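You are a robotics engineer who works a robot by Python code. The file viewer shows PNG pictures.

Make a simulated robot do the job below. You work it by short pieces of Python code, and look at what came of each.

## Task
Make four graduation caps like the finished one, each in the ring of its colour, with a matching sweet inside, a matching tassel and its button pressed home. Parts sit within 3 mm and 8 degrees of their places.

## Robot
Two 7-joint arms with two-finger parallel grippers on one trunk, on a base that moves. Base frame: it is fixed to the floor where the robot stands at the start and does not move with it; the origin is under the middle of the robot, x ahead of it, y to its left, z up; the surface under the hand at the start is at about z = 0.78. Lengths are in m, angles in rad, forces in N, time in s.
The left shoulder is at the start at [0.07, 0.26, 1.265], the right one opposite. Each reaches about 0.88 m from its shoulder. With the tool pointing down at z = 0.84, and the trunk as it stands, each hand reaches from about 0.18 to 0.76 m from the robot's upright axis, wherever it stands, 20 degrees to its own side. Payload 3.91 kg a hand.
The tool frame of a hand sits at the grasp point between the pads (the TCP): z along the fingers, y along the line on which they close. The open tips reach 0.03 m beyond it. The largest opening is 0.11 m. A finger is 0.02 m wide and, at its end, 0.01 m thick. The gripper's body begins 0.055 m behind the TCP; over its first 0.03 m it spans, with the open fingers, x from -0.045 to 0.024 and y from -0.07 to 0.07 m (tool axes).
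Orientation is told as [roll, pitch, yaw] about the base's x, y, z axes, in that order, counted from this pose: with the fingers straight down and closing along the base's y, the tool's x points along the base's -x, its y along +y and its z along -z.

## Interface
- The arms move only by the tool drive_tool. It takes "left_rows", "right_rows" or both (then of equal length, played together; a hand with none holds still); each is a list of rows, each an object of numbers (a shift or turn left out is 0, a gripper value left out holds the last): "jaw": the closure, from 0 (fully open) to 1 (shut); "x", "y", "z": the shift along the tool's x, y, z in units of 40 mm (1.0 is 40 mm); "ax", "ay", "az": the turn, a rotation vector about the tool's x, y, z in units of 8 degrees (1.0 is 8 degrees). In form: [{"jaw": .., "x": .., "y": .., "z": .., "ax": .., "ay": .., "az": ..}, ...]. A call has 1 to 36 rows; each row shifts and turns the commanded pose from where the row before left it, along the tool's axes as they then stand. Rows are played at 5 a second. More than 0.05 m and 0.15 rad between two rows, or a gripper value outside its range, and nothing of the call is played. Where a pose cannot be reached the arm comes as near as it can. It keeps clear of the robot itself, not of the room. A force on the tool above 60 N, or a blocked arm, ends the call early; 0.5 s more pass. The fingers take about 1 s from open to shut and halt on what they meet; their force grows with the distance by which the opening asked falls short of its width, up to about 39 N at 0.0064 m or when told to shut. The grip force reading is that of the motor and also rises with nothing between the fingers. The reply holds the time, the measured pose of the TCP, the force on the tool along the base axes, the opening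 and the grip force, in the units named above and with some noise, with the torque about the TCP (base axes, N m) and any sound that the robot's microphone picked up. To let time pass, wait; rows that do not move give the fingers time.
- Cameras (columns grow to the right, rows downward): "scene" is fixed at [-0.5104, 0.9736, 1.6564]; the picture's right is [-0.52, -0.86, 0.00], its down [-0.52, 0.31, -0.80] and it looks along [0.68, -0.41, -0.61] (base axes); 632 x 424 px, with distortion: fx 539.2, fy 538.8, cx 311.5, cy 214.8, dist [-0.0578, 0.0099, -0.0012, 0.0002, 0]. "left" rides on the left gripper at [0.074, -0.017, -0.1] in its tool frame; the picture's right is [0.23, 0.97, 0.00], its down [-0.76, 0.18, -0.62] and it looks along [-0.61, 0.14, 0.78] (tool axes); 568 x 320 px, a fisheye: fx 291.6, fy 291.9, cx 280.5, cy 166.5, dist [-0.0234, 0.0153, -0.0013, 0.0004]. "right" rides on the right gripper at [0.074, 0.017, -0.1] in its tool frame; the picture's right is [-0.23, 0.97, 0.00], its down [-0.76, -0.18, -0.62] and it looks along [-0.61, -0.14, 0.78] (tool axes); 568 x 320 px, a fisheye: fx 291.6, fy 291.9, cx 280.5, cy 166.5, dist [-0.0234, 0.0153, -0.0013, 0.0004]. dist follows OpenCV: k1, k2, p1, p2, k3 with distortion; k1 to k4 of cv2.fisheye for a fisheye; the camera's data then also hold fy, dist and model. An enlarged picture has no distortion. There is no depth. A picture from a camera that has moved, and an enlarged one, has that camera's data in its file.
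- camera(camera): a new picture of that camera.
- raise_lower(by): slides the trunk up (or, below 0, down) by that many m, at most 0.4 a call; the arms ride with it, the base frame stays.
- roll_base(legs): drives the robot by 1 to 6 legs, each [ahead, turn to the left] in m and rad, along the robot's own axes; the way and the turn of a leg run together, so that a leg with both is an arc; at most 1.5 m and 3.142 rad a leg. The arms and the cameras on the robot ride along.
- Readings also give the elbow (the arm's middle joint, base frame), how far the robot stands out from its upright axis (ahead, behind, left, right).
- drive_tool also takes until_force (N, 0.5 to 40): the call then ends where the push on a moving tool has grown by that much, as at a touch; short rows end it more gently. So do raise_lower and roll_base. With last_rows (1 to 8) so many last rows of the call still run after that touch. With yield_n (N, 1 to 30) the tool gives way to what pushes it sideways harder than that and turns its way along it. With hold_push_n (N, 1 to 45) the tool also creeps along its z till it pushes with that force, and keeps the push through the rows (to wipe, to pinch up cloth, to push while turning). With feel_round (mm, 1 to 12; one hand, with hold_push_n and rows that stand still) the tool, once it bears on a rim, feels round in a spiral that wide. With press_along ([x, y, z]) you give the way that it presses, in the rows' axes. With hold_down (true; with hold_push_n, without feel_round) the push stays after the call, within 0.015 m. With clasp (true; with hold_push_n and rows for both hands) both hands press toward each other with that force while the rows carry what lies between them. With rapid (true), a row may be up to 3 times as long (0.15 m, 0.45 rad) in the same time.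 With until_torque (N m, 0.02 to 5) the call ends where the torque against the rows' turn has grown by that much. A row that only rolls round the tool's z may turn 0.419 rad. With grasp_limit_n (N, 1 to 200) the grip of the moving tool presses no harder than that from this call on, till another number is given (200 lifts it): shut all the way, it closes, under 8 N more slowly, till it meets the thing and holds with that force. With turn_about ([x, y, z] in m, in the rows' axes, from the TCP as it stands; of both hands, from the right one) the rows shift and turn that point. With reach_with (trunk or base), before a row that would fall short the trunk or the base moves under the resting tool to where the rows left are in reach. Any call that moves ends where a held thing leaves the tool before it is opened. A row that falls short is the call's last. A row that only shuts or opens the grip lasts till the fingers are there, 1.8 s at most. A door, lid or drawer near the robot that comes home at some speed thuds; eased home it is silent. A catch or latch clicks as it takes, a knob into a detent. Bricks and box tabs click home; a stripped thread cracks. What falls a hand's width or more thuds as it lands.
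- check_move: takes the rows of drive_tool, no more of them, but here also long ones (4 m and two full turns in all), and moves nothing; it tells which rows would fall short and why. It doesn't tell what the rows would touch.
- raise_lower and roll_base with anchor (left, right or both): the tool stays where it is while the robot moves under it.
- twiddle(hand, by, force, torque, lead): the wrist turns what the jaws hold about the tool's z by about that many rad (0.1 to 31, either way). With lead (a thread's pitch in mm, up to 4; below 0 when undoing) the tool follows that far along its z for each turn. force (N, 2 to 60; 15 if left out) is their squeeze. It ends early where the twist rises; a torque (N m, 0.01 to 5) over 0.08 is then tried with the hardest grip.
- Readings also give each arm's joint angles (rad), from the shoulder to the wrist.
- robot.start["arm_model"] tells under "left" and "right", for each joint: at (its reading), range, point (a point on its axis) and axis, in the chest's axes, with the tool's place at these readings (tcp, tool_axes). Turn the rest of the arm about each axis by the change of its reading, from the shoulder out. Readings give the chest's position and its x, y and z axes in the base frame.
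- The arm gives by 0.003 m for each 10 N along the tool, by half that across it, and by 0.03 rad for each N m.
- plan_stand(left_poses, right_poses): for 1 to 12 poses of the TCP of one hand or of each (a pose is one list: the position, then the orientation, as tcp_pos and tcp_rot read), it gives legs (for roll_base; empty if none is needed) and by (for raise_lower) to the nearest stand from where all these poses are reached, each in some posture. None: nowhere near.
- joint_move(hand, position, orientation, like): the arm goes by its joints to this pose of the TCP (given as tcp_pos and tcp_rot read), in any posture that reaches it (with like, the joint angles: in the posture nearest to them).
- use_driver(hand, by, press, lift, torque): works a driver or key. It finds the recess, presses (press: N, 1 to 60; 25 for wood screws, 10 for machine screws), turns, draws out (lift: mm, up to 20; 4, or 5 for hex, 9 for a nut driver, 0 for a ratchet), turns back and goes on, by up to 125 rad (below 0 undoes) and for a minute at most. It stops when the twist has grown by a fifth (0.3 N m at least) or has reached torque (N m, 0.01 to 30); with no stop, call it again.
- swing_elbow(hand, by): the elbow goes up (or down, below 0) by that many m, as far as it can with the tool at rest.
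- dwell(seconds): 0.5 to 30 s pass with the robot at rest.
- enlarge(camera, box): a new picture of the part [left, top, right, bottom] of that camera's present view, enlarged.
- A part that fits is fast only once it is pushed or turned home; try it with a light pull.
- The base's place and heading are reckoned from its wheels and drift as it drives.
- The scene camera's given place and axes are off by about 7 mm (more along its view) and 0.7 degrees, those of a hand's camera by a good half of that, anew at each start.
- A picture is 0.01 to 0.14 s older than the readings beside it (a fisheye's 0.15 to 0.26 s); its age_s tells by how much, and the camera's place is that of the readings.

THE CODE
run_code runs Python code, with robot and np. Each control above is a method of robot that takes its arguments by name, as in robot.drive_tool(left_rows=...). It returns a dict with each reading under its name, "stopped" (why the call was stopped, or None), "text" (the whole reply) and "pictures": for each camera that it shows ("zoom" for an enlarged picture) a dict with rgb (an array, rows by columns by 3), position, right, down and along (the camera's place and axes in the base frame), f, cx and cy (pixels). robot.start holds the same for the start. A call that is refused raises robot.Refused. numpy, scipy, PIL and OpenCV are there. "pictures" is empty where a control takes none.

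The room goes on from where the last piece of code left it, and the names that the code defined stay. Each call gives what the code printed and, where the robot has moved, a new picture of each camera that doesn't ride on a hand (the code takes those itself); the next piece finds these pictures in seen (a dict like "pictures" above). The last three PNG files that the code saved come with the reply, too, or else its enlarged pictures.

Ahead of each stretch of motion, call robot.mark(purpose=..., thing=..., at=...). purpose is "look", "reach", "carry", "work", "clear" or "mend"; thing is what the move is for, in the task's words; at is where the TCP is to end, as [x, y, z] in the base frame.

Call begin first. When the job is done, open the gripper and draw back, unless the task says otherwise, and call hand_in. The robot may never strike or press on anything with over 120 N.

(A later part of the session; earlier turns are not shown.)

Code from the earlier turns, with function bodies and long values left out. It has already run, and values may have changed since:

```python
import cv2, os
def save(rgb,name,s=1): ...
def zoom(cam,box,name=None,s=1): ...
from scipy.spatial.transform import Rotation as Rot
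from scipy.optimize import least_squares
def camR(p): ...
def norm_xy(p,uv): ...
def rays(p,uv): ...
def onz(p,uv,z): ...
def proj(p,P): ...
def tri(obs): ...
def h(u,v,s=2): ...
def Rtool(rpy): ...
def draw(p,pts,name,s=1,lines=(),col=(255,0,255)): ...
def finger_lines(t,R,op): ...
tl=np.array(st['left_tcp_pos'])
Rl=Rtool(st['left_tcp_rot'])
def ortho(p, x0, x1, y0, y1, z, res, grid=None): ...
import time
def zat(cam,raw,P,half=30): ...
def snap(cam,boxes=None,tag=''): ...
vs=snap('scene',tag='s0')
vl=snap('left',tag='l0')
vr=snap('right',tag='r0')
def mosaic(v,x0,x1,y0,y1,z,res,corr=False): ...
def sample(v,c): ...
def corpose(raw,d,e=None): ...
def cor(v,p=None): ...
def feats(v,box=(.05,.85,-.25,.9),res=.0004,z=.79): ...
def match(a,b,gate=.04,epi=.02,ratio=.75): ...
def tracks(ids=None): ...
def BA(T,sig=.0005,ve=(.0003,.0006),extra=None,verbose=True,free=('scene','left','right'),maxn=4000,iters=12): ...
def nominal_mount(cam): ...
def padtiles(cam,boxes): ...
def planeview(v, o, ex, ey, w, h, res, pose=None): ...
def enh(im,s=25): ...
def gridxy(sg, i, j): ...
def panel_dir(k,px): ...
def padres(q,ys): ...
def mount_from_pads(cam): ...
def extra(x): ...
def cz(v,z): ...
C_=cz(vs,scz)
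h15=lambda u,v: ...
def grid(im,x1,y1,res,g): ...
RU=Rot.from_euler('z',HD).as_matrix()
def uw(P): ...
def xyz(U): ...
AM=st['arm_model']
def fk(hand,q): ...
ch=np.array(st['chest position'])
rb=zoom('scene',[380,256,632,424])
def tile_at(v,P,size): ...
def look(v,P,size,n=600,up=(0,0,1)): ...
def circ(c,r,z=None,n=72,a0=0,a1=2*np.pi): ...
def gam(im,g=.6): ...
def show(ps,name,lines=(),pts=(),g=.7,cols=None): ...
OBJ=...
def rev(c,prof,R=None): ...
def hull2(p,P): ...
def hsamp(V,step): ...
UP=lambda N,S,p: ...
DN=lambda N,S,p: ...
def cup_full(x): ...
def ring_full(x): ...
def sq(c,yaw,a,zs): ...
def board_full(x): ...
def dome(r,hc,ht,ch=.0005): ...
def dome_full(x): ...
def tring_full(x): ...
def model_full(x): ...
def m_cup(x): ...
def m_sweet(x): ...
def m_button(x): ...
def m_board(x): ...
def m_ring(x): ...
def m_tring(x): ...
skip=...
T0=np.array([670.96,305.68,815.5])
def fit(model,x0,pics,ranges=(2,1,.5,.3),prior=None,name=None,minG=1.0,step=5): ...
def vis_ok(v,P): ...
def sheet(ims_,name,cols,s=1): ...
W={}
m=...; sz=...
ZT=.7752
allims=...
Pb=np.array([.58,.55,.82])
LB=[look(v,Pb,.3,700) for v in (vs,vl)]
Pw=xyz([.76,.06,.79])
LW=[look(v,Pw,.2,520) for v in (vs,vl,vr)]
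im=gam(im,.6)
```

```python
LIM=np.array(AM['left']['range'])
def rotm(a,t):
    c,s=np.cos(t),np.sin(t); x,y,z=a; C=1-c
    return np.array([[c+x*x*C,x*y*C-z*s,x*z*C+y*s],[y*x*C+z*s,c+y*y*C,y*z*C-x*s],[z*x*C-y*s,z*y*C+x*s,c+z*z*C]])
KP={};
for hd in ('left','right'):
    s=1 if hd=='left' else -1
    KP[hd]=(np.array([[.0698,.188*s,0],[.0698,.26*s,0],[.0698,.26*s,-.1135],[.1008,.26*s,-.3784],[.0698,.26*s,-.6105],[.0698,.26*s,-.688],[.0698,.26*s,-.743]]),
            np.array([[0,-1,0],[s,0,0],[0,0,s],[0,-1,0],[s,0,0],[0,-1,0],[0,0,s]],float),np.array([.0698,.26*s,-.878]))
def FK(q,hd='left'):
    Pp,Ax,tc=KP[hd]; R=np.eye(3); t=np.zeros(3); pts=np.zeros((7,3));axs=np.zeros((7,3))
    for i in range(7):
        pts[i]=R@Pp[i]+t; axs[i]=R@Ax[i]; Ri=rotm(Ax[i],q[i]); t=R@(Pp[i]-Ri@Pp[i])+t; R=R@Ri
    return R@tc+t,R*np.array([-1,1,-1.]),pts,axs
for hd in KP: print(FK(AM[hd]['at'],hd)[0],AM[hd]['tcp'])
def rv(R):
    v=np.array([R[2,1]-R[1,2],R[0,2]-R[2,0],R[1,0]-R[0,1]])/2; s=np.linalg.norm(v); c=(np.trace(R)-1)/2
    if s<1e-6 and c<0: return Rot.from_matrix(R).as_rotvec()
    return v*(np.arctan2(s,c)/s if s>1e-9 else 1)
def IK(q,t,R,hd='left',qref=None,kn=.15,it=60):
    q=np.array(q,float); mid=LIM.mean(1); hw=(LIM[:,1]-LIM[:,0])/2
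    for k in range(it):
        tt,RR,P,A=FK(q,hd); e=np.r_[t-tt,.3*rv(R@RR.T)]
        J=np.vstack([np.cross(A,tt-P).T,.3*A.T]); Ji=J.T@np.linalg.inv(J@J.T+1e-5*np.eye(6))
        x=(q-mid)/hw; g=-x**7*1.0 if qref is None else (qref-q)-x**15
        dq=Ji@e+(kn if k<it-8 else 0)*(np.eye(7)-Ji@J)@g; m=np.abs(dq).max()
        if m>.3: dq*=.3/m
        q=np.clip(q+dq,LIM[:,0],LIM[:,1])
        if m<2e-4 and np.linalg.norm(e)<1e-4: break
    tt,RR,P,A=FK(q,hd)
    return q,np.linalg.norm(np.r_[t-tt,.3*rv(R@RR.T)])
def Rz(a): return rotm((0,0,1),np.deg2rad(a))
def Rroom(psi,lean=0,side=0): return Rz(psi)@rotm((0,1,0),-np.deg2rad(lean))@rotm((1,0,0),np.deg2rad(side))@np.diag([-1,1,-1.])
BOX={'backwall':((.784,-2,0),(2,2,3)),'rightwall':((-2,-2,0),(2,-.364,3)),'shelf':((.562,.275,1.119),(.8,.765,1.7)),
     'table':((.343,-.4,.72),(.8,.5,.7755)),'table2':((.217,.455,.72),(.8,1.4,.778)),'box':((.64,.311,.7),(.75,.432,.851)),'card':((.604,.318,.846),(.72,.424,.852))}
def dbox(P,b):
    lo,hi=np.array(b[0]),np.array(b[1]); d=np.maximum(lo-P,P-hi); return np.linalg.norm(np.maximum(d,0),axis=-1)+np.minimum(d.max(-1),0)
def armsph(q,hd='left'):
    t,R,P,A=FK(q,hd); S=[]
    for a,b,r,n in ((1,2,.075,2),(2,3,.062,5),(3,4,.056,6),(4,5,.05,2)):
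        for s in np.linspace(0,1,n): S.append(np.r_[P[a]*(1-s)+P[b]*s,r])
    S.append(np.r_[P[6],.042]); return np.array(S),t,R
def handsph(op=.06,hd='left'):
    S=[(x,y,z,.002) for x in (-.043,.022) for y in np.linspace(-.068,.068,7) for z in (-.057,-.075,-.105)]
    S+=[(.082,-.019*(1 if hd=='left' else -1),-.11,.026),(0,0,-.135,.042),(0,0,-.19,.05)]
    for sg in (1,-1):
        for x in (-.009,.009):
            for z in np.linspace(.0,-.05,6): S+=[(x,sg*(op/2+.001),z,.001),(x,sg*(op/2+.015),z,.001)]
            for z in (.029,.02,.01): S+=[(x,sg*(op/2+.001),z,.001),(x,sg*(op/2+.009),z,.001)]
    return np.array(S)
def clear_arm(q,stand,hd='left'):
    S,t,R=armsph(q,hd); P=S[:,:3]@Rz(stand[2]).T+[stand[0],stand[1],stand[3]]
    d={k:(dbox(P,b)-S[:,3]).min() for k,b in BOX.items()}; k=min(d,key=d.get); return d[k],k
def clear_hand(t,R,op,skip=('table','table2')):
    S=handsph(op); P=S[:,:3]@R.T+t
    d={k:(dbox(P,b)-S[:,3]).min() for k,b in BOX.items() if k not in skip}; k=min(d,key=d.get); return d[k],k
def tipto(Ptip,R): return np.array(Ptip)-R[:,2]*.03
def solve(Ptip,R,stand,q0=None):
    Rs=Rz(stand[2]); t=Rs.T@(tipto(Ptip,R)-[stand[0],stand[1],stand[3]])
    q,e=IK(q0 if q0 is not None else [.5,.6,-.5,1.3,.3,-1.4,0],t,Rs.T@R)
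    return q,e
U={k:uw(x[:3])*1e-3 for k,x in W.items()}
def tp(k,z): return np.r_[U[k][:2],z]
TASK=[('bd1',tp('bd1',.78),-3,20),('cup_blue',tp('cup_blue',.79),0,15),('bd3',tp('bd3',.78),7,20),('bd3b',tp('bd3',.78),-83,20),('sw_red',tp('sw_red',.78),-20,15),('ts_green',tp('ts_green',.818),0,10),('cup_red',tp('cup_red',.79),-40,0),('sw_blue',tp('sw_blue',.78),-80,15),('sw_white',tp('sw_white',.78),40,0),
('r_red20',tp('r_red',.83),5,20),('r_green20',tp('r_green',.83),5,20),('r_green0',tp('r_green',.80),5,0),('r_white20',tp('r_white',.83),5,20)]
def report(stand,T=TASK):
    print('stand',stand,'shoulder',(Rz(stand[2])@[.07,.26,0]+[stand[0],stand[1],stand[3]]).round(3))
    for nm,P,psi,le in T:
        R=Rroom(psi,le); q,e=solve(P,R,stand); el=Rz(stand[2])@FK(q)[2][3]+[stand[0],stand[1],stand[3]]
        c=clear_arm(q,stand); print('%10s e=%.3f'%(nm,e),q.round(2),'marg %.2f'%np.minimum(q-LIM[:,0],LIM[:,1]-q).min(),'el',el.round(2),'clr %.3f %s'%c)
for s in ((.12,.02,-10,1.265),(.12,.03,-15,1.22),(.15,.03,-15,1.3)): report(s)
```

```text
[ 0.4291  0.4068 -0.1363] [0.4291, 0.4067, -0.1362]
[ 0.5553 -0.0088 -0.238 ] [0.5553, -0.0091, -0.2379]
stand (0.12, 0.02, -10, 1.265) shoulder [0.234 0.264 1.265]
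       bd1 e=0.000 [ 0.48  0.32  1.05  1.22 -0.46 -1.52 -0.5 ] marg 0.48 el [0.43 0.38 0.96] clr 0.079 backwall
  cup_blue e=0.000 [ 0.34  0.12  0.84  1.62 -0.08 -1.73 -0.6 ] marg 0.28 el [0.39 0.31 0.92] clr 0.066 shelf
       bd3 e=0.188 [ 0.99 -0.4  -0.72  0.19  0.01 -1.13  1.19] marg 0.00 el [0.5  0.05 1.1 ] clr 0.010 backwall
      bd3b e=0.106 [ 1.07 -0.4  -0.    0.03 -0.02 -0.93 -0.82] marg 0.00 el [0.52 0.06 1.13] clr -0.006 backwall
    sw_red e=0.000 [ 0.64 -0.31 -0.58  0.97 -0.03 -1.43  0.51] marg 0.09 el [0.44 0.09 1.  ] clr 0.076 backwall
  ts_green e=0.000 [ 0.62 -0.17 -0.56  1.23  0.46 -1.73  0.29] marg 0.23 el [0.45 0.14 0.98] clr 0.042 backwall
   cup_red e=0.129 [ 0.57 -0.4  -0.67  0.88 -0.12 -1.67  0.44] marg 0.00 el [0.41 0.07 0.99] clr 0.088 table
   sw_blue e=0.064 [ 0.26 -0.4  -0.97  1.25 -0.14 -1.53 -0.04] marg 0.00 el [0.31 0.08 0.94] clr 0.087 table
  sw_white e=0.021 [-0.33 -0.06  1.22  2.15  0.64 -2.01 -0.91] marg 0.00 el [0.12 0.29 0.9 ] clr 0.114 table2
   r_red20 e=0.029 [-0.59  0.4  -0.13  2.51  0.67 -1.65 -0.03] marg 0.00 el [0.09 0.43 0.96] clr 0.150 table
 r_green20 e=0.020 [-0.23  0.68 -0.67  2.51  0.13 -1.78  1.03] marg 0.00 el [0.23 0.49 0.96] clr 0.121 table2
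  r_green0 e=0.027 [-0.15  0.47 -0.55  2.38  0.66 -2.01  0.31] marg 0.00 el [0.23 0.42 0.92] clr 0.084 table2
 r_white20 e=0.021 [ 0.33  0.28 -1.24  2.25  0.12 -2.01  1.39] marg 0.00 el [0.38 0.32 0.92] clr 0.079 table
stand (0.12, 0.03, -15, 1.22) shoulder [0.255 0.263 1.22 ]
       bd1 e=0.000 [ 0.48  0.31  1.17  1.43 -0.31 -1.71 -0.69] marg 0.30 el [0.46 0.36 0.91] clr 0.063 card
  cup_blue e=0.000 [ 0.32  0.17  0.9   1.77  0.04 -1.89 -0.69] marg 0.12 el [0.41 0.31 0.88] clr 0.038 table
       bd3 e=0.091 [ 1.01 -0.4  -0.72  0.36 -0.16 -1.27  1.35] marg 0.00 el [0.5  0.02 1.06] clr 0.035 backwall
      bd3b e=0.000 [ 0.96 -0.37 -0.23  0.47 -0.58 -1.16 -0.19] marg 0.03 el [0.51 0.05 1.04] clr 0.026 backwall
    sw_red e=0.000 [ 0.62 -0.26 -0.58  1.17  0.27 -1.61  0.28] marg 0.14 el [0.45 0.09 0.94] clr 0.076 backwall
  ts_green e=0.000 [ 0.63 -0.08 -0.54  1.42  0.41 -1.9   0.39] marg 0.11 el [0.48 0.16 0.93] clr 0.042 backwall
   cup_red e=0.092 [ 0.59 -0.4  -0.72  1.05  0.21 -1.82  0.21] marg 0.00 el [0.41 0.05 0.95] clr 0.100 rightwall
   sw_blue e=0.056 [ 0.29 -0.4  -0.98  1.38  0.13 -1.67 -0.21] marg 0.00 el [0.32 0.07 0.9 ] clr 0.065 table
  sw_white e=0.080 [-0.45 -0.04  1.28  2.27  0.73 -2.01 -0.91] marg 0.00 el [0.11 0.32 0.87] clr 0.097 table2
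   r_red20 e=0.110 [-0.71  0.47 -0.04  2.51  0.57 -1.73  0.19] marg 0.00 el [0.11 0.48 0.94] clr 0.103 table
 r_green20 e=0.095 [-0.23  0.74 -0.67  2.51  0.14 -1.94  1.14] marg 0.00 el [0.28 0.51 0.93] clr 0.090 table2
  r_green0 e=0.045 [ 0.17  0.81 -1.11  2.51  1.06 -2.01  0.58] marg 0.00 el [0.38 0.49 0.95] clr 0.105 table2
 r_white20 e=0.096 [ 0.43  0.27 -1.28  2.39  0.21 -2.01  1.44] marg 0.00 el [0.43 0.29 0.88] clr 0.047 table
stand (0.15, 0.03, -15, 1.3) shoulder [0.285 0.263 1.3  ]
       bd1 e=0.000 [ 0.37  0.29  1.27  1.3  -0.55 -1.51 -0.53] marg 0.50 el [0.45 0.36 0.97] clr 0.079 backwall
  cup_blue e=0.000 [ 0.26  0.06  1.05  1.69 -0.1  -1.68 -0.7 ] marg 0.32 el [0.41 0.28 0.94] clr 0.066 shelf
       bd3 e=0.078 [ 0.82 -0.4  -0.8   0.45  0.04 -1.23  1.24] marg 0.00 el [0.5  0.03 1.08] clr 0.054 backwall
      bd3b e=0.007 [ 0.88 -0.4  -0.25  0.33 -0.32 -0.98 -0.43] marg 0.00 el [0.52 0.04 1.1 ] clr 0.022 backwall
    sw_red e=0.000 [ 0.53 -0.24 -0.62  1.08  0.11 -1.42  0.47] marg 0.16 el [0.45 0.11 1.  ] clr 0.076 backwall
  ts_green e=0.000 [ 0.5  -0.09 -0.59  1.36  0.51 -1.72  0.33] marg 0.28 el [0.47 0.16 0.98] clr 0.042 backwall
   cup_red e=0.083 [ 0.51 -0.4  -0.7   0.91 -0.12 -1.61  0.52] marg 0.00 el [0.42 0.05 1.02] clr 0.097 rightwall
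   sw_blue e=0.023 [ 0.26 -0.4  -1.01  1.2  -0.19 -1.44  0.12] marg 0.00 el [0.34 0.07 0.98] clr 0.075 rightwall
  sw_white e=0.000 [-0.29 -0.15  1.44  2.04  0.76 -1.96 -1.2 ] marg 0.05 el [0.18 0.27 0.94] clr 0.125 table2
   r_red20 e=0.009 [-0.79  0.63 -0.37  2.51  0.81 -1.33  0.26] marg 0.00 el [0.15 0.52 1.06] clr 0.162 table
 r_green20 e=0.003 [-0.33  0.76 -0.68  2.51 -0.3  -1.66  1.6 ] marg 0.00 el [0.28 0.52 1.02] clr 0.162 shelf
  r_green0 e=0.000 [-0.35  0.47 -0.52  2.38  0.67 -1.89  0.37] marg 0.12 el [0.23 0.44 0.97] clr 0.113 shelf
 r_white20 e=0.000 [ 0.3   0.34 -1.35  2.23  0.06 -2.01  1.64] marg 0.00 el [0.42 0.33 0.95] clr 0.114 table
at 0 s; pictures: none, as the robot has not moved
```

```python
def Rv(ax,t):
    t=np.asarray(t); c,s=np.cos(t),np.sin(t); R=np.zeros(t.shape+(3,3)); i,j,k={'x':(0,1,2),'y':(1,2,0),'z':(2,0,1)}[ax]
    R[...,i,i]=1;R[...,j,j]=c;R[...,k,k]=c;R[...,k,j]=s;R[...,j,k]=-s; return R
Q7=np.linspace(-3,3,101); Q6=np.linspace(-2.007,2.007,61)
E4=np.array([.031,0,.2321]); UA=np.array([-.031,0,.3784])
def allIK(t,R,hd):
    if hd=='right':
        M=np.diag([1,-1,1.]); return allIK(M@t,M@R@M,'left')
    R7=R*np.array([-1,1,-1.]); P6=t-R[:,2]*.19; sv=np.array([.0698,.26,0])-P6
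    R6=R7@Rv('z',-Q7); s6=np.einsum('nji,j->ni',R6,sv)
    def s5f(s6,q6): 
        c,s=np.cos(q6),np.sin(q6); return s6[...,0]*c-s6[...,2]*s, s6[...,1]+0*q6, s6[...,0]*s+s6[...,2]*c-.0775
    out=[]
    for sg in (1,-1):
        def f(s6,q6):
            x,y,z=s5f(s6,q6); return np.hypot(x-.031,sg*np.hypot(y,z)-.2321)-.37967
        F=f(s6[:,None,:],Q6[None,:]); i,j=np.where(F[:,:-1]*F[:,1:]<0)
        if len(i)==0: continue
        a,b=Q6[j],Q6[j+1]; fa,fb=F[i,j],F[i,j+1]; q6=a-fa*(b-a)/(fb-fa)
        x,y,z=s5f(s6[i],q6); q5=np.arctan2(sg*y,sg*z); zz=sg*np.hypot(y,z)
        q4=np.arctan2(x-.031,zz-.2321)-np.arctan2(UA[0],UA[2]); q4=(q4+np.pi)%(2*np.pi)-np.pi
        R3=R6[i]@Rv('y',q6)@Rv('x',-q5)@Rv('y',q4)
        q2=np.arcsin(np.clip(-R3[:,1,2],-1,1)); q1=-np.arctan2(R3[:,0,2],R3[:,2,2]); q3=np.arctan2(R3[:,1,0],R3[:,1,1])
        wr=lambda a:(a+np.pi)%(2*np.pi)-np.pi
        out.append(np.c_[q1,q2,q3,q4,q5,q6,Q7[i]]); out.append(np.c_[wr(q1+np.pi),np.pi-q2,wr(q3+np.pi),q4,q5,q6,Q7[i]])
    if not out: return np.zeros((0,7))
    Q=np.vstack(out); return Q[((Q>=LIM[:,0])&(Q<=LIM[:,1])).all(1)]
for hd in ('left','right'):
    q=np.array([.48,.32,1.05,1.22,-.46,-1.52,-.5]); t,R,_,_=FK(q,hd); Q=allIK(t,R,hd); print(len(Q),Q[np.argmin(np.abs(Q-q).sum(1))], max(np.linalg.norm(FK(x,hd)[0]-t) for x in Q))
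def marg(Q): return np.minimum(Q-LIM[:,0],LIM[:,1]-Q)
def sols(Ptip,R,stand,hd):
    Rs=Rz(stand[2]); t=Rs.T@(tipto(Ptip,R)-[stand[0],stand[1],stand[3]]); Q=allIK(t,Rs.T@R,hd)
    return Q[(Q[:,1]<1.5)&(Q[:,5]<0)]
def score(Ptip,R,stand,hd):
    Q=sols(Ptip,R,stand,hd)
    if len(Q)==0: return -1,None
    m=marg(Q); m[:,3]=np.minimum(m[:,3],(Q[:,3]-.3)*.5); m=m.min(1); i=np.argmax(m); return m[i],Q[i]
t0=time.time(); print(score(tp('cup_red',.79),Rroom(-40,0),(.12,.02,-10,1.265),'left'),time.time()-t0)
```

```text
86 [ 0.4791  0.3231  1.0514  1.2166 -0.4818 -1.5181 -0.48  ] 8.854510088140093e-05
86 [ 0.4791  0.3231  1.0514  1.2166 -0.4818 -1.5181 -0.48  ] 8.854510088140093e-05
(-1, None) 0.0006475448608398438
at 0 s; pictures: none, as the robot has not moved
```

```python
LEANS=(0,10,20,30)
BY={k:W[k][3]-15.6 for k in W if k.startswith('bd')}; TRAY=np.rad2deg(np.arctan2(U['r_white'][0]-U['r_red'][0],U['r_red'][1]-U['r_white'][1])); print(BY,TRAY)
def pickopts(k):
    if k.startswith('cup'): z,op,ys=.79,.062,range(-120,121,15)
    if k.startswith('sw'): z,op,ys=.779,.042,range(-120,121,15)
    if k.startswith('bt'): z,op,ys=.779,.03,range(-120,121,15)
    if k.startswith('bd'): z,op,ys=.779,.075,[BY[k]+a for a in (-90,0,90)]
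    if k.startswith('ts'): z,op,ys=.818,.026,(0,)
    o={}
    for le in LEANS:
        if k[:2] in('ts','bt') and le>10: continue
        o[le]=[(tp(k,z),y) for y in ys if clear_hand(tipto(tp(k,z),Rroom(y,le)),Rroom(y,le),op)[0]>.012]
    return o
def placeopts(k,r):
    if k.startswith('cup'): z,ys=.81,range(-120,121,15)
    if k.startswith('sw') or k.startswith('bt'): z,ys=.835,range(-120,121,15)
    if k.startswith('bd'): z,ys=.825,[TRAY+a for a in (-90,0,90)]
    if k.startswith('ts'): z,ys=.83,(TRAY,)
    return [(tp(r,z),y) for y in ys]
PO={k:pickopts(k) for k in U if not k.startswith('r_')}
for k in PO: print(k,{le:[round(y) for _,y in v] for le,v in PO[k].items() if len(v)<17})
COL=('red','green','blue','white')
TR=[('cup_'+c,'r_'+c) for c in COL]+[('sw_'+c,'r_'+c) for c in COL]+[('ts_'+c,'r_'+c) for c in COL]+[('bd1','r_red'),('bd2','r_green'),('bd3','r_blue'),('bd4','r_white'),('bt1','r_red'),('bt2','r_green'),('bt3','r_blue'),('bt4','r_white')]
def evalstand(stand,hands=('left','right'),TR=TR,skipy=2):
    cache={}
    def best(opts,le,hd,key):
        if key not in cache:
            o=opts[::skipy] if len(opts)>6 else opts
            cache[key]=max([(score(P,Rroom(y,le),stand,hd)[0],y) for P,y in o]+[(-1,0)])
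        return cache[key]
    res={}
    for k,r in TR:
        for hd in hands:
            b=(-1,)
            for le in PO[k]:
                a=best(PO[k][le],le,hd,(k,le,hd))
                if a[0]<0: continue
                c=best(placeopts(k,r),le,hd,(k[:2],r,le,hd)); b=max(b,(round(min(a[0],c[0]),2),le,round(a[1]),round(c[1])))
            res[k,hd]=b
    return res
t0=time.time(); r=evalstand((.1,.12,0,1.28)); print(time.time()-t0)
for k,_ in TR: print(k,r[k,'left'],r[k,'right'])
```

```text
{'bd1': np.float64(-3.069050612350976), 'bd2': np.float64(4.824241777414715), 'bd3': np.float64(7.322185665521131), 'bd4': np.float64(-3.701858946485425)} 5.084225412651856
cup_green {}
cup_blue {20: [-120, -105, -90, -75, -60, -45, -30, -15, 90, 105], 30: [-105, -90, -75, -60, -45, -30, -15]}
cup_white {}
cup_red {0: [-120, -105, -90, -75, -60, -45, -30, -15, 0, 15, 30, 120], 10: [-120, -105, -90, -75, -60, -45, -30, -15, 0, 15], 20: [-120, -105, -90, -75, -60, -45, -30, -15, 0, 15], 30: [-120, -105, -90, -75, -60, -45, -30, -15, 0, 15]}
bd1 {0: [-3], 10: [-3], 20: [-3], 30: [-3]}
bd2 {0: [-85, 5, 95], 10: [5, 95], 20: [5, 95], 30: [5, 95]}
bd3 {0: [7], 10: [7], 20: [7], 30: [7]}
bd4 {0: [-94, -4, 86], 10: [-94, -4, 86], 20: [-94, -4], 30: [-94, -4]}
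sw_green {0: [], 10: [0], 20: [-30, -15, 0, 15], 30: [-60, -45, -30, -15, 0, 15, 30]}
sw_red {0: [-15, 0, 15], 10: [-30, -15, 0, 15, 30], 20: [-45, -30, -15, 0, 15, 30, 45], 30: [-60, -45, -30, -15, 0, 15, 30, 45, 60]}
sw_blue {0: [-90], 10: [-105, -90, -75], 20: [-120, -105, -90, -75, -60], 30: [-120, -105, -90, -75, -60, -45]}
sw_white {}
bt1 {}
bt2 {0: [-120, -105, -90, -75, -60, 60, 75, 90, 105, 120], 10: [45, 60, 75, 90, 105, 120]}
bt3 {}
bt4 {}
ts_blue {0: [], 10: [0]}
ts_red {0: [], 10: [0]}
ts_white {0: [], 10: [0]}
ts_green {0: [], 10: [0]}
0.4939918518066406
cup_red (-1,) (np.float64(0.27), 30, 0, 90)
cup_green (np.float64(0.51), 30, -60, -120) (-1,)
cup_blue (np.float64(0.65), 30, -15, -120) (-1,)
cup_white (np.float64(0.25), 30, -90, -90) (np.float64(0.54), 30, 120, 120)
sw_red (-1,) (np.float64(0.26), 30, 0, 90)
sw_green (np.float64(0.49), 30, -60, -120) (-1,)
sw_blue (-1,) (np.float64(0.3), 20, -60, 120)
sw_white (np.float64(0.4), 20, -120, -90) (-1,)
ts_red (np.float64(0.05), 10, 0, 5) (-1, 10, 0, 5)
ts_green (-1,) (np.float64(0.05), 10, 0, 5)
ts_blue (np.float64(0.2), 10, 0, 5) (np.float64(0.16), 10, 0, 5)
ts_white (-1,) (np.float64(0.23), 10, 0, 5)
bd1 (np.float64(0.31), 30, -3, -85) (-1,)
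bd2 (np.float64(0.36), 0, 95, 95) (np.float64(0.35), 30, 95, 95)
bd3 (-1,) (np.float64(0.52), 30, 7, 95)
bd4 (-1,) (np.float64(0.37), 0, -94, 95)
bt1 (np.float64(0.3), 10, -60, 120) (-1,)
bt2 (np.float64(0.36), 0, -60, -60) (-1,)
bt3 (np.float64(0.45), 10, -60, -90) (np.float64(0.32), 10, 90, 90)
bt4 (np.float64(0.28), 10, -60, -90) (np.float64(0.37), 10, 60, 120)
at 0 s; pictures: none, as the robot has not moved
```

```python
import itertools
t0=time.time(); RES=[]
for u,w,hd_,z in itertools.product((.08,.14,.2),(.04,.1,.16),(-15,0,15,30),(1.2,1.3,1.4)):
    r=evalstand((u,w,hd_,z)); 
    two=sorted((max(r[k,'left'][0],r[k,'right'][0]),k) for k,_ in TR); one=sorted((r[k,'left'][0],k) for k,_ in TR)
    RES.append(((u,w,hd_,z),two,one,r))
print(time.time()-t0)
for s,two,one,r in sorted(RES,key=lambda a:-(a[1][0][0]+.3*np.mean([b[0] for b in a[1][:6]])))[:12]: print(s,[(float(a),k) for a,k in two[:5]])
print()
for s,two,one,r in sorted(RES,key=lambda a:-np.mean([b[0] for b in a[2][:5]]))[:6]: print(s,[(float(a),k) for a,k in one[:6]])
```

```text
73.71023750305176
(0.2, 0.16, 15, 1.4) [(0.29, 'ts_green'), (0.31, 'ts_red'), (0.34, 'ts_blue'), (0.35, 'ts_white'), (0.37, 'bt4')]
(0.2, 0.16, -15, 1.4) [(0.27, 'ts_blue'), (0.3, 'ts_green'), (0.3, 'ts_red'), (0.31, 'bt1'), (0.31, 'cup_red')]
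(0.2, 0.1, 0, 1.4) [(0.26, 'cup_red'), (0.26, 'ts_red'), (0.27, 'sw_red'), (0.27, 'ts_green'), (0.32, 'ts_blue')]
(0.14, 0.16, 15, 1.4) [(0.25, 'bd1'), (0.3, 'ts_red'), (0.32, 'bt2'), (0.32, 'ts_green'), (0.33, 'sw_white')]
(0.2, 0.04, -15, 1.4) [(0.23, 'cup_red'), (0.28, 'ts_red'), (0.29, 'ts_green'), (0.29, 'ts_white'), (0.32, 'bt2')]
(0.14, 0.04, -15, 1.4) [(0.2, 'cup_red'), (0.24, 'sw_red'), (0.31, 'ts_white'), (0.33, 'ts_green'), (0.34, 'bd3')]
(0.2, 0.16, 30, 1.4) [(0.2, 'bd1'), (0.26, 'sw_white'), (0.26, 'ts_red'), (0.27, 'ts_green'), (0.28, 'ts_white')]
(0.2, 0.16, 0, 1.4) [(0.17, 'ts_red'), (0.33, 'ts_green'), (0.35, 'ts_blue'), (0.42, 'bt1'), (0.43, 'cup_red')]
(0.14, 0.16, 0, 1.4) [(0.15, 'ts_red'), (0.3, 'ts_blue'), (0.36, 'ts_green'), (0.4, 'bt2'), (0.4, 'ts_white')]
(0.14, 0.16, -15, 1.4) [(0.17, 'ts_white'), (0.21, 'ts_green'), (0.25, 'cup_red'), (0.26, 'sw_red'), (0.27, 'bd3')]
(0.2, 0.1, 15, 1.4) [(0.15, 'ts_red'), (0.3, 'ts_blue'), (0.3, 'ts_green'), (0.34, 'bd1'), (0.38, 'bt2')]
(0.14, 0.1, 15, 1.4) [(0.15, 'bd1'), (0.15, 'ts_red'), (0.24, 'bt2'), (0.33, 'ts_blue'), (0.33, 'ts_green')]

(0.2, 0.04, -15, 1.4) [(-1.0, 'bd3'), (0.09, 'sw_blue'), (0.23, 'cup_red'), (0.28, 'ts_red'), (0.29, 'ts_green'), (0.29, 'ts_white')]
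(0.14, 0.04, -15, 1.4) [(-1.0, 'bd3'), (0.09, 'sw_blue'), (0.2, 'cup_red'), (0.24, 'sw_red'), (0.31, 'ts_white'), (0.33, 'ts_green')]
(0.08, 0.04, -15, 1.3) [(-1.0, 'bd3'), (0.03, 'ts_blue'), (0.11, 'ts_red'), (0.13, 'bt2'), (0.13, 'ts_green'), (0.17, 'bt1')]
(0.14, 0.04, -15, 1.3) [(-1.0, 'bd3'), (0.02, 'ts_red'), (0.03, 'ts_green'), (0.09, 'bt2'), (0.11, 'bt1'), (0.13, 'ts_blue')]
(0.08, 0.04, -15, 1.4) [(-1.0, 'bd3'), (-1.0, 'sw_red'), (0.09, 'sw_blue'), (0.15, 'cup_red'), (0.15, 'ts_green'), (0.21, 'bd1')]
(0.14, 0.04, 0, 1.3) [(-1.0, 'bd3'), (-1.0, 'sw_blue'), (0.0, 'cup_red'), (0.1, 'ts_blue'), (0.1, 'ts_green'), (0.11, 'sw_red')]
at 0 s; pictures: none, as the robot has not moved
```

```python
for px in ((362,580),(410,560),(385,600)):
    print([uw(onz(C_,h15(*px),z)).round(3) for z in (.7,.6,.5,.4)])
print('leg1',[uw(onz(cz(vs,rb),h15(*px),0)).round(3) for px in ((130,262),(165,277),(192,258))])
print('door frame',[uw(onz(cz(vs,rb),h15(*px),0)).round(3) for px in ((0,190),(215,330))])
z1_=zoom('scene',[20,130,140,210]); z2_=zoom('scene',[270,330,410,424]); 
save(gam(z1_['rgb']),'a.png',1.3); save(gam(z2_['rgb']),'b.png',1.3)
z3_=zoom('scene',[440,0,632,200])
Ls=[]
for z in (-.22,.11):
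    Ls.append([ch+[x,y,z] for x,y in ((.13,.13),(-.1,.13),(-.1,-.13),(.13,-.13),(.13,.13))])
q=cz(vs,z3_); q['rgb']=gam(q['rgb']); draw(q,[ch],'c.png',1.5,Ls)
```

```text
[array([0.228, 0.623, 0.7  ]), array([0.276, 0.575, 0.6  ]), array([0.324, 0.527, 0.5  ]), array([0.371, 0.48 , 0.4  ])]
[array([0.204, 0.563, 0.7  ]), array([0.249, 0.509, 0.6  ]), array([0.294, 0.455, 0.5  ]), array([0.34 , 0.401, 0.4  ])]
[array([0.189, 0.624, 0.7  ]), array([0.233, 0.576, 0.6  ]), array([0.277, 0.529, 0.5  ]), array([0.321, 0.481, 0.4  ])]
leg1 [array([ 0.437, -0.265,  0.   ]), array([ 0.397, -0.273,  0.   ]), array([ 0.39 , -0.316,  0.   ])]
door frame [array([ 0.607, -0.254,  0.   ]), array([ 0.318, -0.247,  0.   ])]
at 0 s; pictures: a.png, b.png, c.png
```

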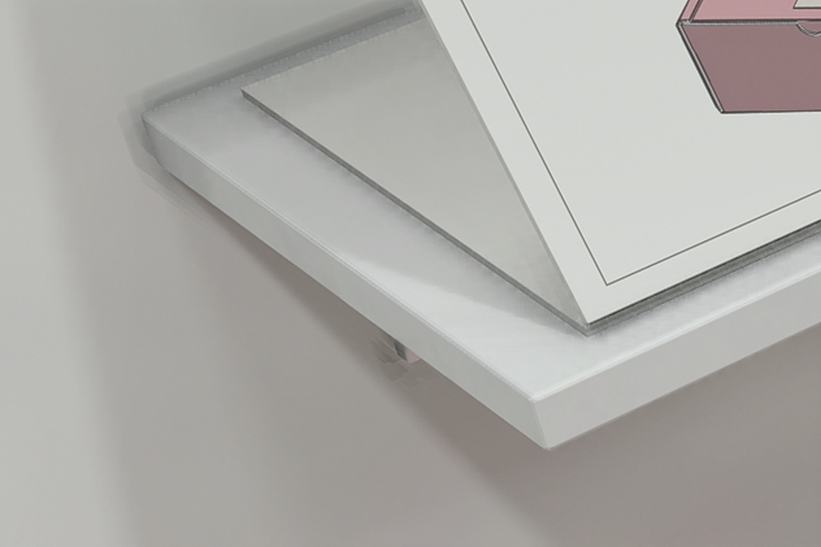

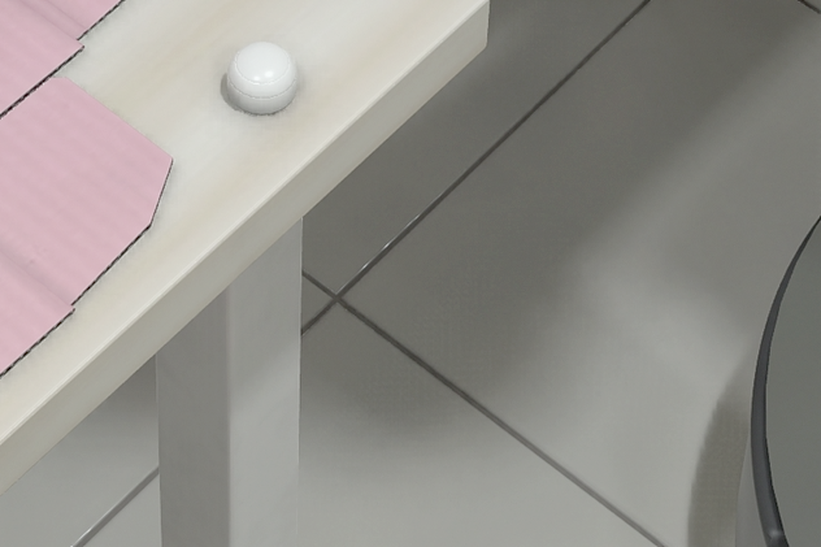

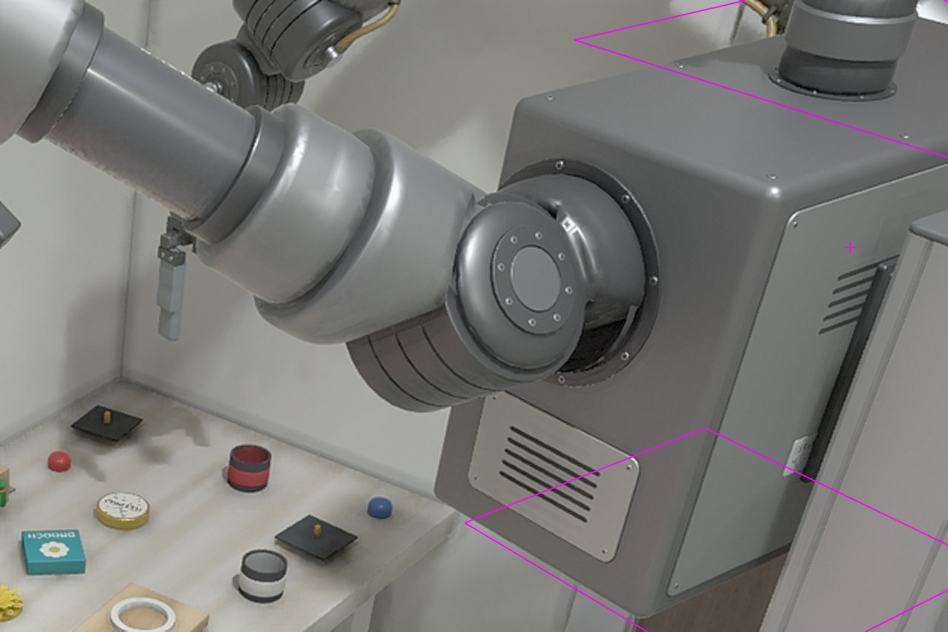

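```python
q_=cz(vs,z1_); d=uw(rays(q_,h(405,362,1.3))[0]); o=uw(q_['position']); print('bracket tip',o+d*(.78-o[0])/d[0])
BOX['brk1']=((.70,.30,1.0),(.8,.37,1.12)); BOX['brk2']=((.70,.67,1.0),(.8,.74,1.12))
BOX['brk1b']=((.60,.30,1.085),(.8,.37,1.12)); BOX['brk2b']=((.60,.67,1.085),(.8,.74,1.12))
def FKv(Q,hd):
    Q=np.atleast_2d(Q); n=len(Q); Pp,Ax,tc=KP['left']; R=np.tile(np.eye(3),(n,1,1)); t=np.zeros((n,3)); pts=np.zeros((n,7,3))
    for i,(ax,s) in enumerate((('y',-1),('x',1),('z',1),('y',-1),('x',1),('y',-1),('z',1))):
        pts[:,i]=R@Pp[i]+t; Ri=Rv(ax,s*Q[:,i]); t=np.einsum('nij,nj->ni',R,Pp[i]-Ri@Pp[i])+t; R=R@Ri
    T=R@tc+t; R=R*np.array([-1,1,-1.])
    if hd=='right': M=np.array([1,-1,1.]); return T*M,R*M[:,None]*M[None,:],pts*M
    return T,R,pts
SEG=[(a,b,s,r) for a,b,r,n in ((1,2,.075,2),(2,3,.062,5),(3,4,.056,6),(4,5,.05,2),(5,6,.042,2)) for s in np.linspace(0,1,n)]
SR=np.array([s[3] for s in SEG])
def sphv(Q,hd):
    T,R,P=FKv(Q,hd); S=np.stack([P[:,a]*(1-s)+P[:,b]*s for a,b,s,r in SEG],1); return S,T,R
CHEST=((-.02,-.13,-.21),(.16,.13,.07)); COLM=((-.22,-.09,-1.3),(-.02,.09,0))
def clearv(Q,stand,hd,hand=False,op=.06,skip=('table','table2'),names=False):
    S,T,R=sphv(Q,hd); r=SR
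    P=S@Rz(stand[2]).T+[stand[0],stand[1],stand[3]]
    d={k:(dbox(P,b)-r).min(1) for k,b in BOX.items()}
    d['self']=np.minimum((dbox(S[:,4:],CHEST)-r[4:]).min(1),(dbox(S,COLM)-r).min(1))+.01
    if hand:
        Hs=handsph(op,hd); Hp=np.einsum('nij,kj->nki',R,Hs[:,:3])+T[:,None]; P=Hp@Rz(stand[2]).T+[stand[0],stand[1],stand[3]]
        for k,b in BOX.items():
            if k not in skip: d['h_'+k]=(dbox(P,b)-Hs[:,3]).min(1)
        d['h_self']=(dbox(Hp,CHEST)-Hs[:,3]).min(1)
    if names: return d
    return np.min(list(d.values()),0)
def score(Ptip,R,stand,hd):
    Q=sols(Ptip,R,stand,hd)
    if len(Q)==0: return -1,None
    m=marg(Q); m[:,3]=np.minimum(m[:,3],(Q[:,3]-.3)*.5); m=m.min(1)
    k=np.argsort(-m)[:24]; Q=Q[k]; m=np.minimum(m[k],clearv(Q,stand,hd)*8); i=np.argmax(m); return m[i],Q[i]
LEANS=(0,10,20); PO={k:pickopts(k) for k in U if not k.startswith('r_')}
t0=time.time(); RES=[]
for u,w,hd_,z in itertools.product((.16,.2),(.11,.16),(0,8,16),(1.33,1.39)):
    r=evalstand((u,w,hd_,z)); 
    two=sorted((max(r[k,'left'][0],r[k,'right'][0]),k) for k,_ in TR)
    RES.append(((u,w,hd_,z),two,r))
print(time.time()-t0)
for s,two,r in sorted(RES,key=lambda a:-(a[1][0][0]+np.mean([b[0] for b in a[1][:6]])))[:12]: print(s,[(float(a),k) for a,k in two[:6]])
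```

```text
bracket tip [0.78  0.714 1.027]
19.856408834457397
(0.2, 0.16, 8, 1.39) [(0.22, 'bt2'), (0.22, 'ts_red'), (0.27, 'ts_green'), (0.31, 'ts_blue'), (0.33, 'sw_white'), (0.34, 'ts_white')]
(0.2, 0.16, 16, 1.39) [(0.22, 'bt2'), (0.25, 'ts_green'), (0.26, 'sw_white'), (0.28, 'ts_red'), (0.31, 'ts_blue'), (0.31, 'ts_white')]
(0.16, 0.16, 8, 1.39) [(0.21, 'ts_red'), (0.22, 'bt2'), (0.29, 'ts_green'), (0.3, 'sw_white'), (0.32, 'ts_blue'), (0.34, 'ts_white')]
(0.16, 0.16, 16, 1.39) [(0.18, 'sw_white'), (0.22, 'bt2'), (0.26, 'bd1'), (0.28, 'ts_green'), (0.3, 'ts_red'), (0.33, 'ts_blue')]
(0.2, 0.11, 0, 1.39) [(0.15, 'cup_red'), (0.15, 'sw_red'), (0.19, 'ts_red'), (0.22, 'bt2'), (0.29, 'ts_green'), (0.3, 'ts_blue')]
(0.2, 0.11, 16, 1.39) [(0.11, 'ts_red'), (0.22, 'bt2'), (0.26, 'ts_green'), (0.27, 'ts_blue'), (0.33, 'bd1'), (0.34, 'ts_white')]
(0.2, 0.16, 0, 1.39) [(0.09, 'ts_red'), (0.22, 'bt2'), (0.29, 'ts_green'), (0.32, 'ts_blue'), (0.33, 'bt1'), (0.33, 'sw_red')]
(0.16, 0.11, 16, 1.39) [(0.11, 'ts_red'), (0.19, 'bd1'), (0.22, 'bt2'), (0.28, 'ts_green'), (0.29, 'ts_blue'), (0.34, 'sw_white')]
(0.16, 0.11, 0, 1.39) [(0.14, 'cup_red'), (0.14, 'sw_red'), (0.15, 'ts_red'), (0.22, 'bt2'), (0.27, 'ts_blue'), (0.27, 'ts_green')]
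(0.16, 0.16, 0, 1.39) [(0.05, 'ts_red'), (0.22, 'bt2'), (0.3, 'sw_red'), (0.31, 'cup_red'), (0.32, 'ts_green'), (0.33, 'ts_blue')]
(0.2, 0.11, 8, 1.39) [(0.06, 'ts_red'), (0.22, 'bt2'), (0.27, 'sw_red'), (0.28, 'cup_red'), (0.28, 'ts_blue'), (0.29, 'ts_green')]
(0.16, 0.16, 16, 1.33) [(0.12, 'ts_green'), (0.12, 'ts_red'), (0.14, 'sw_white'), (0.15, 'ts_white'), (0.16, 'ts_blue'), (0.17, 'bd4')]
at 0 s; pictures: none, as the robot has not moved
```

```python
STAND=(.19,.16,11,1.385)
r=evalstand(STAND,skipy=1)
for k,_ in TR: print(k,[tuple(map(float,r[k,hd])) for hd in('left','right')])
def line(qa,qb,n=40): return qa+(qb-qa)*np.linspace(0,1,n)[:,None]
q0={hd:np.array(AM[hd]['at']) for hd in AM}
HA=np.rad2deg(np.arctan2(STAND[1],STAND[0])); print(HA)
for hd,P,psi,le in (('left',tp('cup_green',.89),0,15),('left',tp('cup_green',.89),-20,15),('right',tp('cup_white',.89),20,10),('right',tp('cup_white',.89),50,10),('right',tp('cup_white',.89),80,10)):
    s,q=score(P,Rroom(psi,le),STAND,hd); print(hd,psi,round(s,2),q.round(2))
    T,R,Pn=FKv(q,hd); print('  tcp',T[0],'elbow',Pn[0,3])
    for hdg in (-15.6,HA):
        L=line(q0[hd],q); d=clearv(L,(0,0,hdg,STAND[3]),hd,True,.11,(),True); k=min(d,key=lambda k:d[k].min()); T,R,Pn=FKv(L,hd)
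        dev=np.linalg.norm(np.cross(T-T[0],(T[-1]-T[0])/np.linalg.norm(T[-1]-T[0])),axis=1).max()
        print('  hdg',round(hdg),k,d[k].min().round(3),'dev',dev.round(3),'minz',(T[:,2].min()-min(T[0,2],T[-1,2])).round(3))
    ss=[(STAND[0]*a,STAND[1]*a,HA,STAND[3]) for a in np.linspace(0,1,8)]+[(STAND[0],STAND[1],a,STAND[3]) for a in np.linspace(HA,STAND[2],8)]
    ds=[clearv(q,s_,hd,True,.11,(),True) for s_ in ss]; print('  drive',min((round(float(d[k][0]),3),k) for d in ds for k in d))
for hd in q0:
    ds=[clearv(q0[hd],(0,0,a,STAND[3]),hd,True,.11,(),True) for a in np.linspace(-15.6,HA,30)]; print(hd,'turn',sorted((round(float(d[k][0]),3),k,i) for i,d in enumerate(ds) for k in d)[:4])
```

```text
cup_red [(-1.0,), (0.43, 20.0, -60.0, 60.0)]
cup_green [(0.58, 20.0, -60.0, -60.0), (0.07, 20.0, 90.0, 60.0)]
cup_blue [(0.51, 20.0, -15.0, -30.0), (-1.0,)]
cup_white [(-1.0,), (0.41, 20.0, 45.0, 0.0)]
sw_red [(-1.0,), (0.42, 20.0, -15.0, 60.0)]
sw_green [(0.49, 20.0, 0.0, -30.0), (0.05, 20.0, 15.0, 90.0)]
sw_blue [(-1.0,), (0.48, 20.0, -105.0, 120.0)]
sw_white [(0.31, 20.0, -120.0, -45.0), (-1.0,)]
ts_red [(-1.0,), (0.27, 10.0, 0.0, 5.0)]
ts_green [(-1.0,), (0.25, 10.0, 0.0, 5.0)]
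ts_blue [(-1.0,), (0.3, 10.0, 0.0, 5.0)]
ts_white [(-1.0,), (0.33, 10.0, 0.0, 5.0)]
bd1 [(0.38, 20.0, -3.0, -85.0), (-1.0,)]
bd2 [(0.37, 20.0, 5.0, 5.0), (0.55, 20.0, 95.0, 95.0)]
bd3 [(-1.0,), (0.42, 10.0, 7.0, 95.0)]
bd4 [(-1.0,), (0.37, 10.0, -94.0, 95.0)]
bt1 [(0.39, 10.0, 15.0, -15.0), (0.08, 10.0, 75.0, 45.0)]
bt2 [(0.22, 10.0, 45.0, -45.0), (0.22, 10.0, 45.0, 60.0)]
bt3 [(0.36, 10.0, -15.0, -45.0), (0.45, 10.0, 90.0, 120.0)]
bt4 [(0.06, 10.0, -45.0, -45.0), (0.36, 10.0, 45.0, 120.0)]
40.10090754621224
Traceback (most recent call last):
  File "code36", line 9, in <module>
    s,q=score(P,Rroom(psi,le),STAND,hd); print(hd,psi,round(s,2),q.round(2))
                                                                 ^^^^^^^
AttributeError: 'NoneType' object has no attribute 'round'
at 0 s; pictures: none, as the robot has not moved
```

```python
def mmap(stand,hd,z,le,ys,ws):
    print(hd,'tip z',z,'lean',le,'cols w',np.round(ws,2))
    for u in (.68,.6,.52,.44,.36,.28):
        print(' u=%.2f'%u,' '.join('%5.2f/%4d'%max((score((u,w,z),Rroom(y,le),stand,hd)[0],y) for y in ys) for w in ws))
for stand in ((.19,.16,11,1.385),(.15,.16,11,1.385)):
    print(stand)
    for z,le in ((.86,10),(.86,20),(.89,20)):
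        mmap(stand,'left',z,le,range(-90,61,30),np.arange(.55,0,-.1))
        mmap(stand,'right',z,le,range(-60,91,30),np.arange(.35,-.3,-.1))
```

```text
(0.19, 0.16, 11, 1.385)
left tip z 0.86 lean 10 cols w [0.55 0.45 0.35 0.25 0.15 0.05]
 u=0.68 -0.06/   0 -0.06/   0 -0.24/ -90  0.12/  60  0.04/   0 -1.00/  60
 u=0.60 -0.06/ -90 -0.06/ -90 -0.09/   0  0.16/  60  0.22/   0  0.02/ -30
 u=0.52  0.28/  30  0.28/   0  0.27/   0  0.28/ -30  0.30/ -30  0.05/ -30
 u=0.44  0.45/ -60  0.34/ -60  0.31/ -30  0.29/ -30  0.28/ -60  0.22/ -30
 u=0.36  0.35/ -90  0.18/  30  0.21/ -90  0.30/ -60  0.28/ -60  0.30/ -60
 u=0.28  0.25/ -90  0.14/ -90  0.15/  30  0.23/ -30  0.28/ -90  0.28/ -90
right tip z 0.86 lean 10 cols w [ 0.35  0.25  0.15  0.05 -0.05 -0.15 -0.25]
 u=0.68 -0.33/   0  0.20/  90  0.44/  30  0.44/  30  0.34/  30  0.29/  60  0.34/ -30
 u=0.60 -0.09/   0  0.21/  90  0.48/  90  0.56/  90  0.34/ -30  0.28/   0  0.30/ -30
 u=0.52  0.15/  30  0.29/  60  0.49/  90  0.37/  90  0.27/ -30  0.28/   0  0.31/ -60
 u=0.44  0.23/  60  0.30/  90  0.39/  90  0.23/  90  0.16/ -30  0.17/ -60  0.25/ -60
 u=0.36  0.26/  60  0.28/  90  0.30/  60  0.17/  30  0.12/ -60  0.13/  60  0.14/   0
 u=0.28  0.25/  90  0.28/  90  0.29/  90  0.16/  60  0.12/   0  0.10/ -60  0.06/   0
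left tip z 0.86 lean 20 cols w [0.55 0.45 0.35 0.25 0.15 0.05]
 u=0.68  0.02/ -60  0.02/ -90 -0.06/ -90  0.25/  30  0.19/   0  0.05/ -30
 u=0.60  0.11/   0  0.11/   0  0.11/   0  0.28/  30  0.35/   0  0.14/ -30
 u=0.52  0.49/   0  0.42/   0  0.44/   0  0.49/ -30  0.45/ -30  0.25/ -30
 u=0.44  0.49/ -60  0.38/ -90  0.33/ -60  0.39/ -60  0.45/ -60  0.33/ -30
 u=0.36  0.44/ -90  0.30/ -90  0.25/ -90  0.30/ -90  0.43/ -60  0.42/ -60
 u=0.28  0.35/ -90  0.18/ -60  0.16/   0  0.09/   0  0.35/ -90  0.32/ -90
right tip z 0.86 lean 20 cols w [ 0.35  0.25  0.15  0.05 -0.05 -0.15 -0.25]
 u=0.68 -0.17/  90  0.43/  60  0.54/  30  0.60/  30  0.48/   0  0.44/ -30  0.48/ -30
 u=0.60  0.11/   0  0.50/  90  0.65/  90  0.44/  30  0.38/   0  0.40/ -30  0.45/ -30
 u=0.52  0.31/  30  0.51/  90  0.48/  90  0.37/  90  0.27/ -30  0.28/ -60  0.33/ -60
 u=0.44  0.35/  60  0.48/  60  0.35/  90  0.22/   0  0.17/ -30  0.17/   0  0.15/   0
 u=0.36  0.35/  60  0.47/  90  0.28/  60  0.16/  90  0.13/   0  0.15/   0  0.18/ -60
 u=0.28  0.35/  90  0.47/  90  0.26/  90  0.18/  60  0.13/  90  0.08/ -60  0.15/   0
left tip z 0.89 lean 20 cols w [0.55 0.45 0.35 0.25 0.15 0.05]
 u=0.68 -0.22/ -60 -0.22/ -90 -0.22/ -90  0.13/  30  0.18/   0  0.01/   0
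 u=0.60 -0.05/   0 -0.05/   0 -0.05/   0  0.17/  30  0.34/   0  0.03/ -30
 u=0.52  0.45/ -30  0.32/   0  0.35/   0  0.39/ -30  0.38/ -30  0.23/ -30
 u=0.44  0.48/ -90  0.35/ -90  0.24/ -90  0.29/ -60  0.37/ -60  0.31/ -30
 u=0.36  0.36/ -90  0.14/ -60  0.15/ -90  0.18/ -30  0.31/ -60  0.31/ -90
 u=0.28  0.11/   0  0.11/ -90  0.06/   0  0.14/ -30  0.27/ -60  0.23/ -90
right tip z 0.89 lean 20 cols w [ 0.35  0.25  0.15  0.05 -0.05 -0.15 -0.25]
 u=0.68 -0.22/  90  0.34/  60  0.48/  60  0.55/  30  0.38/   0  0.36/   0  0.39/ -30
 u=0.60 -0.05/   0  0.42/  90  0.55/  90  0.38/  60  0.30/  30  0.30/   0  0.38/ -30
 u=0.52  0.30/  30  0.47/  90  0.40/  90  0.22/   0  0.17/ -30  0.16/   0  0.24/ -60
 u=0.44  0.34/  60  0.39/  90  0.25/  90  0.14/   0  0.08/ -30  0.10/  30  0.14/ -30
 u=0.36  0.31/  90  0.31/  90  0.18/  90  0.08/  30  0.04/ -30  0.08/  30  0.12/ -30
 u=0.28  0.31/  90  0.31/  90  0.17/  90  0.07/  60  0.02/  60  0.03/ -60  0.10/ -60
(0.15, 0.16, 11, 1.385)
left tip z 0.86 lean 10 cols w [0.55 0.45 0.35 0.25 0.15 0.05]
 u=0.68 -0.06/ -90 -0.06/ -30 -0.24/ -90 -0.04/  30  0.03/  30 -1.00/  60
 u=0.60 -0.06/ -90 -0.06/ -90 -0.09/   0  0.18/  60  0.10/   0  0.01/ -60
 u=0.52  0.28/  30  0.28/   0  0.28/   0  0.29/ -30  0.29/   0  0.08/ -60
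 u=0.44  0.54/ -60  0.44/ -60  0.35/ -60  0.28/ -30  0.28/ -60  0.14/ -30
 u=0.36  0.42/ -90  0.27/ -90  0.29/ -90  0.30/ -30  0.28/ -60  0.28/ -60
 u=0.28  0.29/ -90  0.16/ -60  0.18/  30  0.26/ -90  0.28/ -60  0.29/ -60
right tip z 0.86 lean 10 cols w [ 0.35  0.25  0.15  0.05 -0.05 -0.15 -0.25]
 u=0.68 -0.33/   0  0.21/  90  0.53/  30  0.49/  30  0.38/  30  0.31/  60  0.38/ -30
 u=0.60 -0.09/   0  0.21/  90  0.52/  60  0.58/  60  0.34/ -60  0.27/   0  0.35/ -30
 u=0.52  0.10/  30  0.30/  60  0.52/  90  0.47/  90  0.31/   0  0.30/ -30  0.31/ -60
 u=0.44  0.19/  30  0.36/  90  0.40/  90  0.29/  90  0.22/  60  0.22/  30  0.30/ -60
 u=0.36  0.25/  60  0.27/  60  0.31/  60  0.18/  30  0.14/ -60  0.18/  60  0.09/  30
 u=0.28  0.25/  90  0.28/  90  0.29/  60  0.17/  30  0.11/ -60  0.13/  30  0.06/   0
left tip z 0.86 lean 20 cols w [0.55 0.45 0.35 0.25 0.15 0.05]
 u=0.68  0.02/  60  0.02/ -90 -0.00/ -90  0.16/  60  0.16/   0  0.03/ -30
 u=0.60  0.11/   0  0.11/   0  0.11/   0  0.29/  30  0.29/   0  0.13/ -30
 u=0.52  0.50/   0  0.47/   0  0.47/   0  0.41/ -30  0.38/   0  0.23/ -60
 u=0.44  0.57/ -60  0.45/ -60  0.41/ -60  0.45/ -60  0.46/ -30  0.30/ -30
 u=0.36  0.51/ -90  0.37/ -90  0.32/ -90  0.38/ -90  0.48/ -60  0.38/ -60
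 u=0.28  0.39/ -90  0.23/ -90  0.17/   0  0.25/ -90  0.39/ -60  0.43/ -60
right tip z 0.86 lean 20 cols w [ 0.35  0.25  0.15  0.05 -0.05 -0.15 -0.25]
 u=0.68 -0.17/  90  0.43/  60  0.60/  30  0.66/  30  0.48/   0  0.45/ -30  0.51/ -30
 u=0.60  0.11/   0  0.50/  90  0.69/  90  0.53/  30  0.47/   0  0.44/ -30  0.47/ -30
 u=0.52  0.30/  30  0.56/  90  0.56/  90  0.40/  90  0.32/ -30  0.32/ -30  0.40/ -60
 u=0.44  0.32/  60  0.51/  90  0.41/  90  0.29/  90  0.22/  60  0.04/  30  0.27/ -60
 u=0.36  0.36/  60  0.46/  60  0.32/  30  0.17/  60  0.14/  60  0.15/   0  0.12/   0
 u=0.28  0.35/  90  0.47/  90  0.28/  60  0.19/  30  0.13/  60  0.10/ -30  0.14/   0
left tip z 0.89 lean 20 cols w [0.55 0.45 0.35 0.25 0.15 0.05]
 u=0.68 -0.22/ -90 -0.22/ -90 -0.22/ -90  0.13/  30  0.11/  30  0.03/ -30
 u=0.60 -0.05/   0 -0.05/   0 -0.05/   0  0.17/  30  0.28/   0  0.11/ -30
 u=0.52  0.45/ -30  0.39/   0  0.37/   0  0.39/ -30  0.37/ -30  0.16/ -60
 u=0.44  0.50/ -90  0.40/ -90  0.32/ -60  0.36/ -30  0.36/ -60  0.29/ -30
 u=0.36  0.42/ -90  0.27/ -90  0.16/ -60  0.22/ -30  0.33/ -60  0.31/ -60
 u=0.28  0.30/ -90  0.14/ -90  0.09/ -90  0.15/ -90  0.31/ -90  0.31/ -60
right tip z 0.89 lean 20 cols w [ 0.35  0.25  0.15  0.05 -0.05 -0.15 -0.25]
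 u=0.68 -0.22/  90  0.37/  90  0.55/  60  0.59/  30  0.39/   0  0.38/   0  0.40/ -30
 u=0.60 -0.05/   0  0.42/  90  0.61/  90  0.45/  30  0.37/   0  0.36/   0  0.39/ -30
 u=0.52  0.29/  30  0.49/  90  0.48/  90  0.28/   0  0.23/ -30  0.17/  90  0.31/ -30
 u=0.44  0.31/  60  0.50/  90  0.32/  90  0.18/   0  0.12/  60  0.13/ -60 -0.42/  60
 u=0.36  0.35/  60  0.36/  90  0.22/  30  0.11/   0  0.07/  90  0.08/  30  0.12/ -30
 u=0.28  0.31/  90  0.31/  90  0.18/  60  0.09/  30  0.04/   0  0.09/  30  0.10/ -30
at 0 s; pictures: none, as the robot has not moved
```

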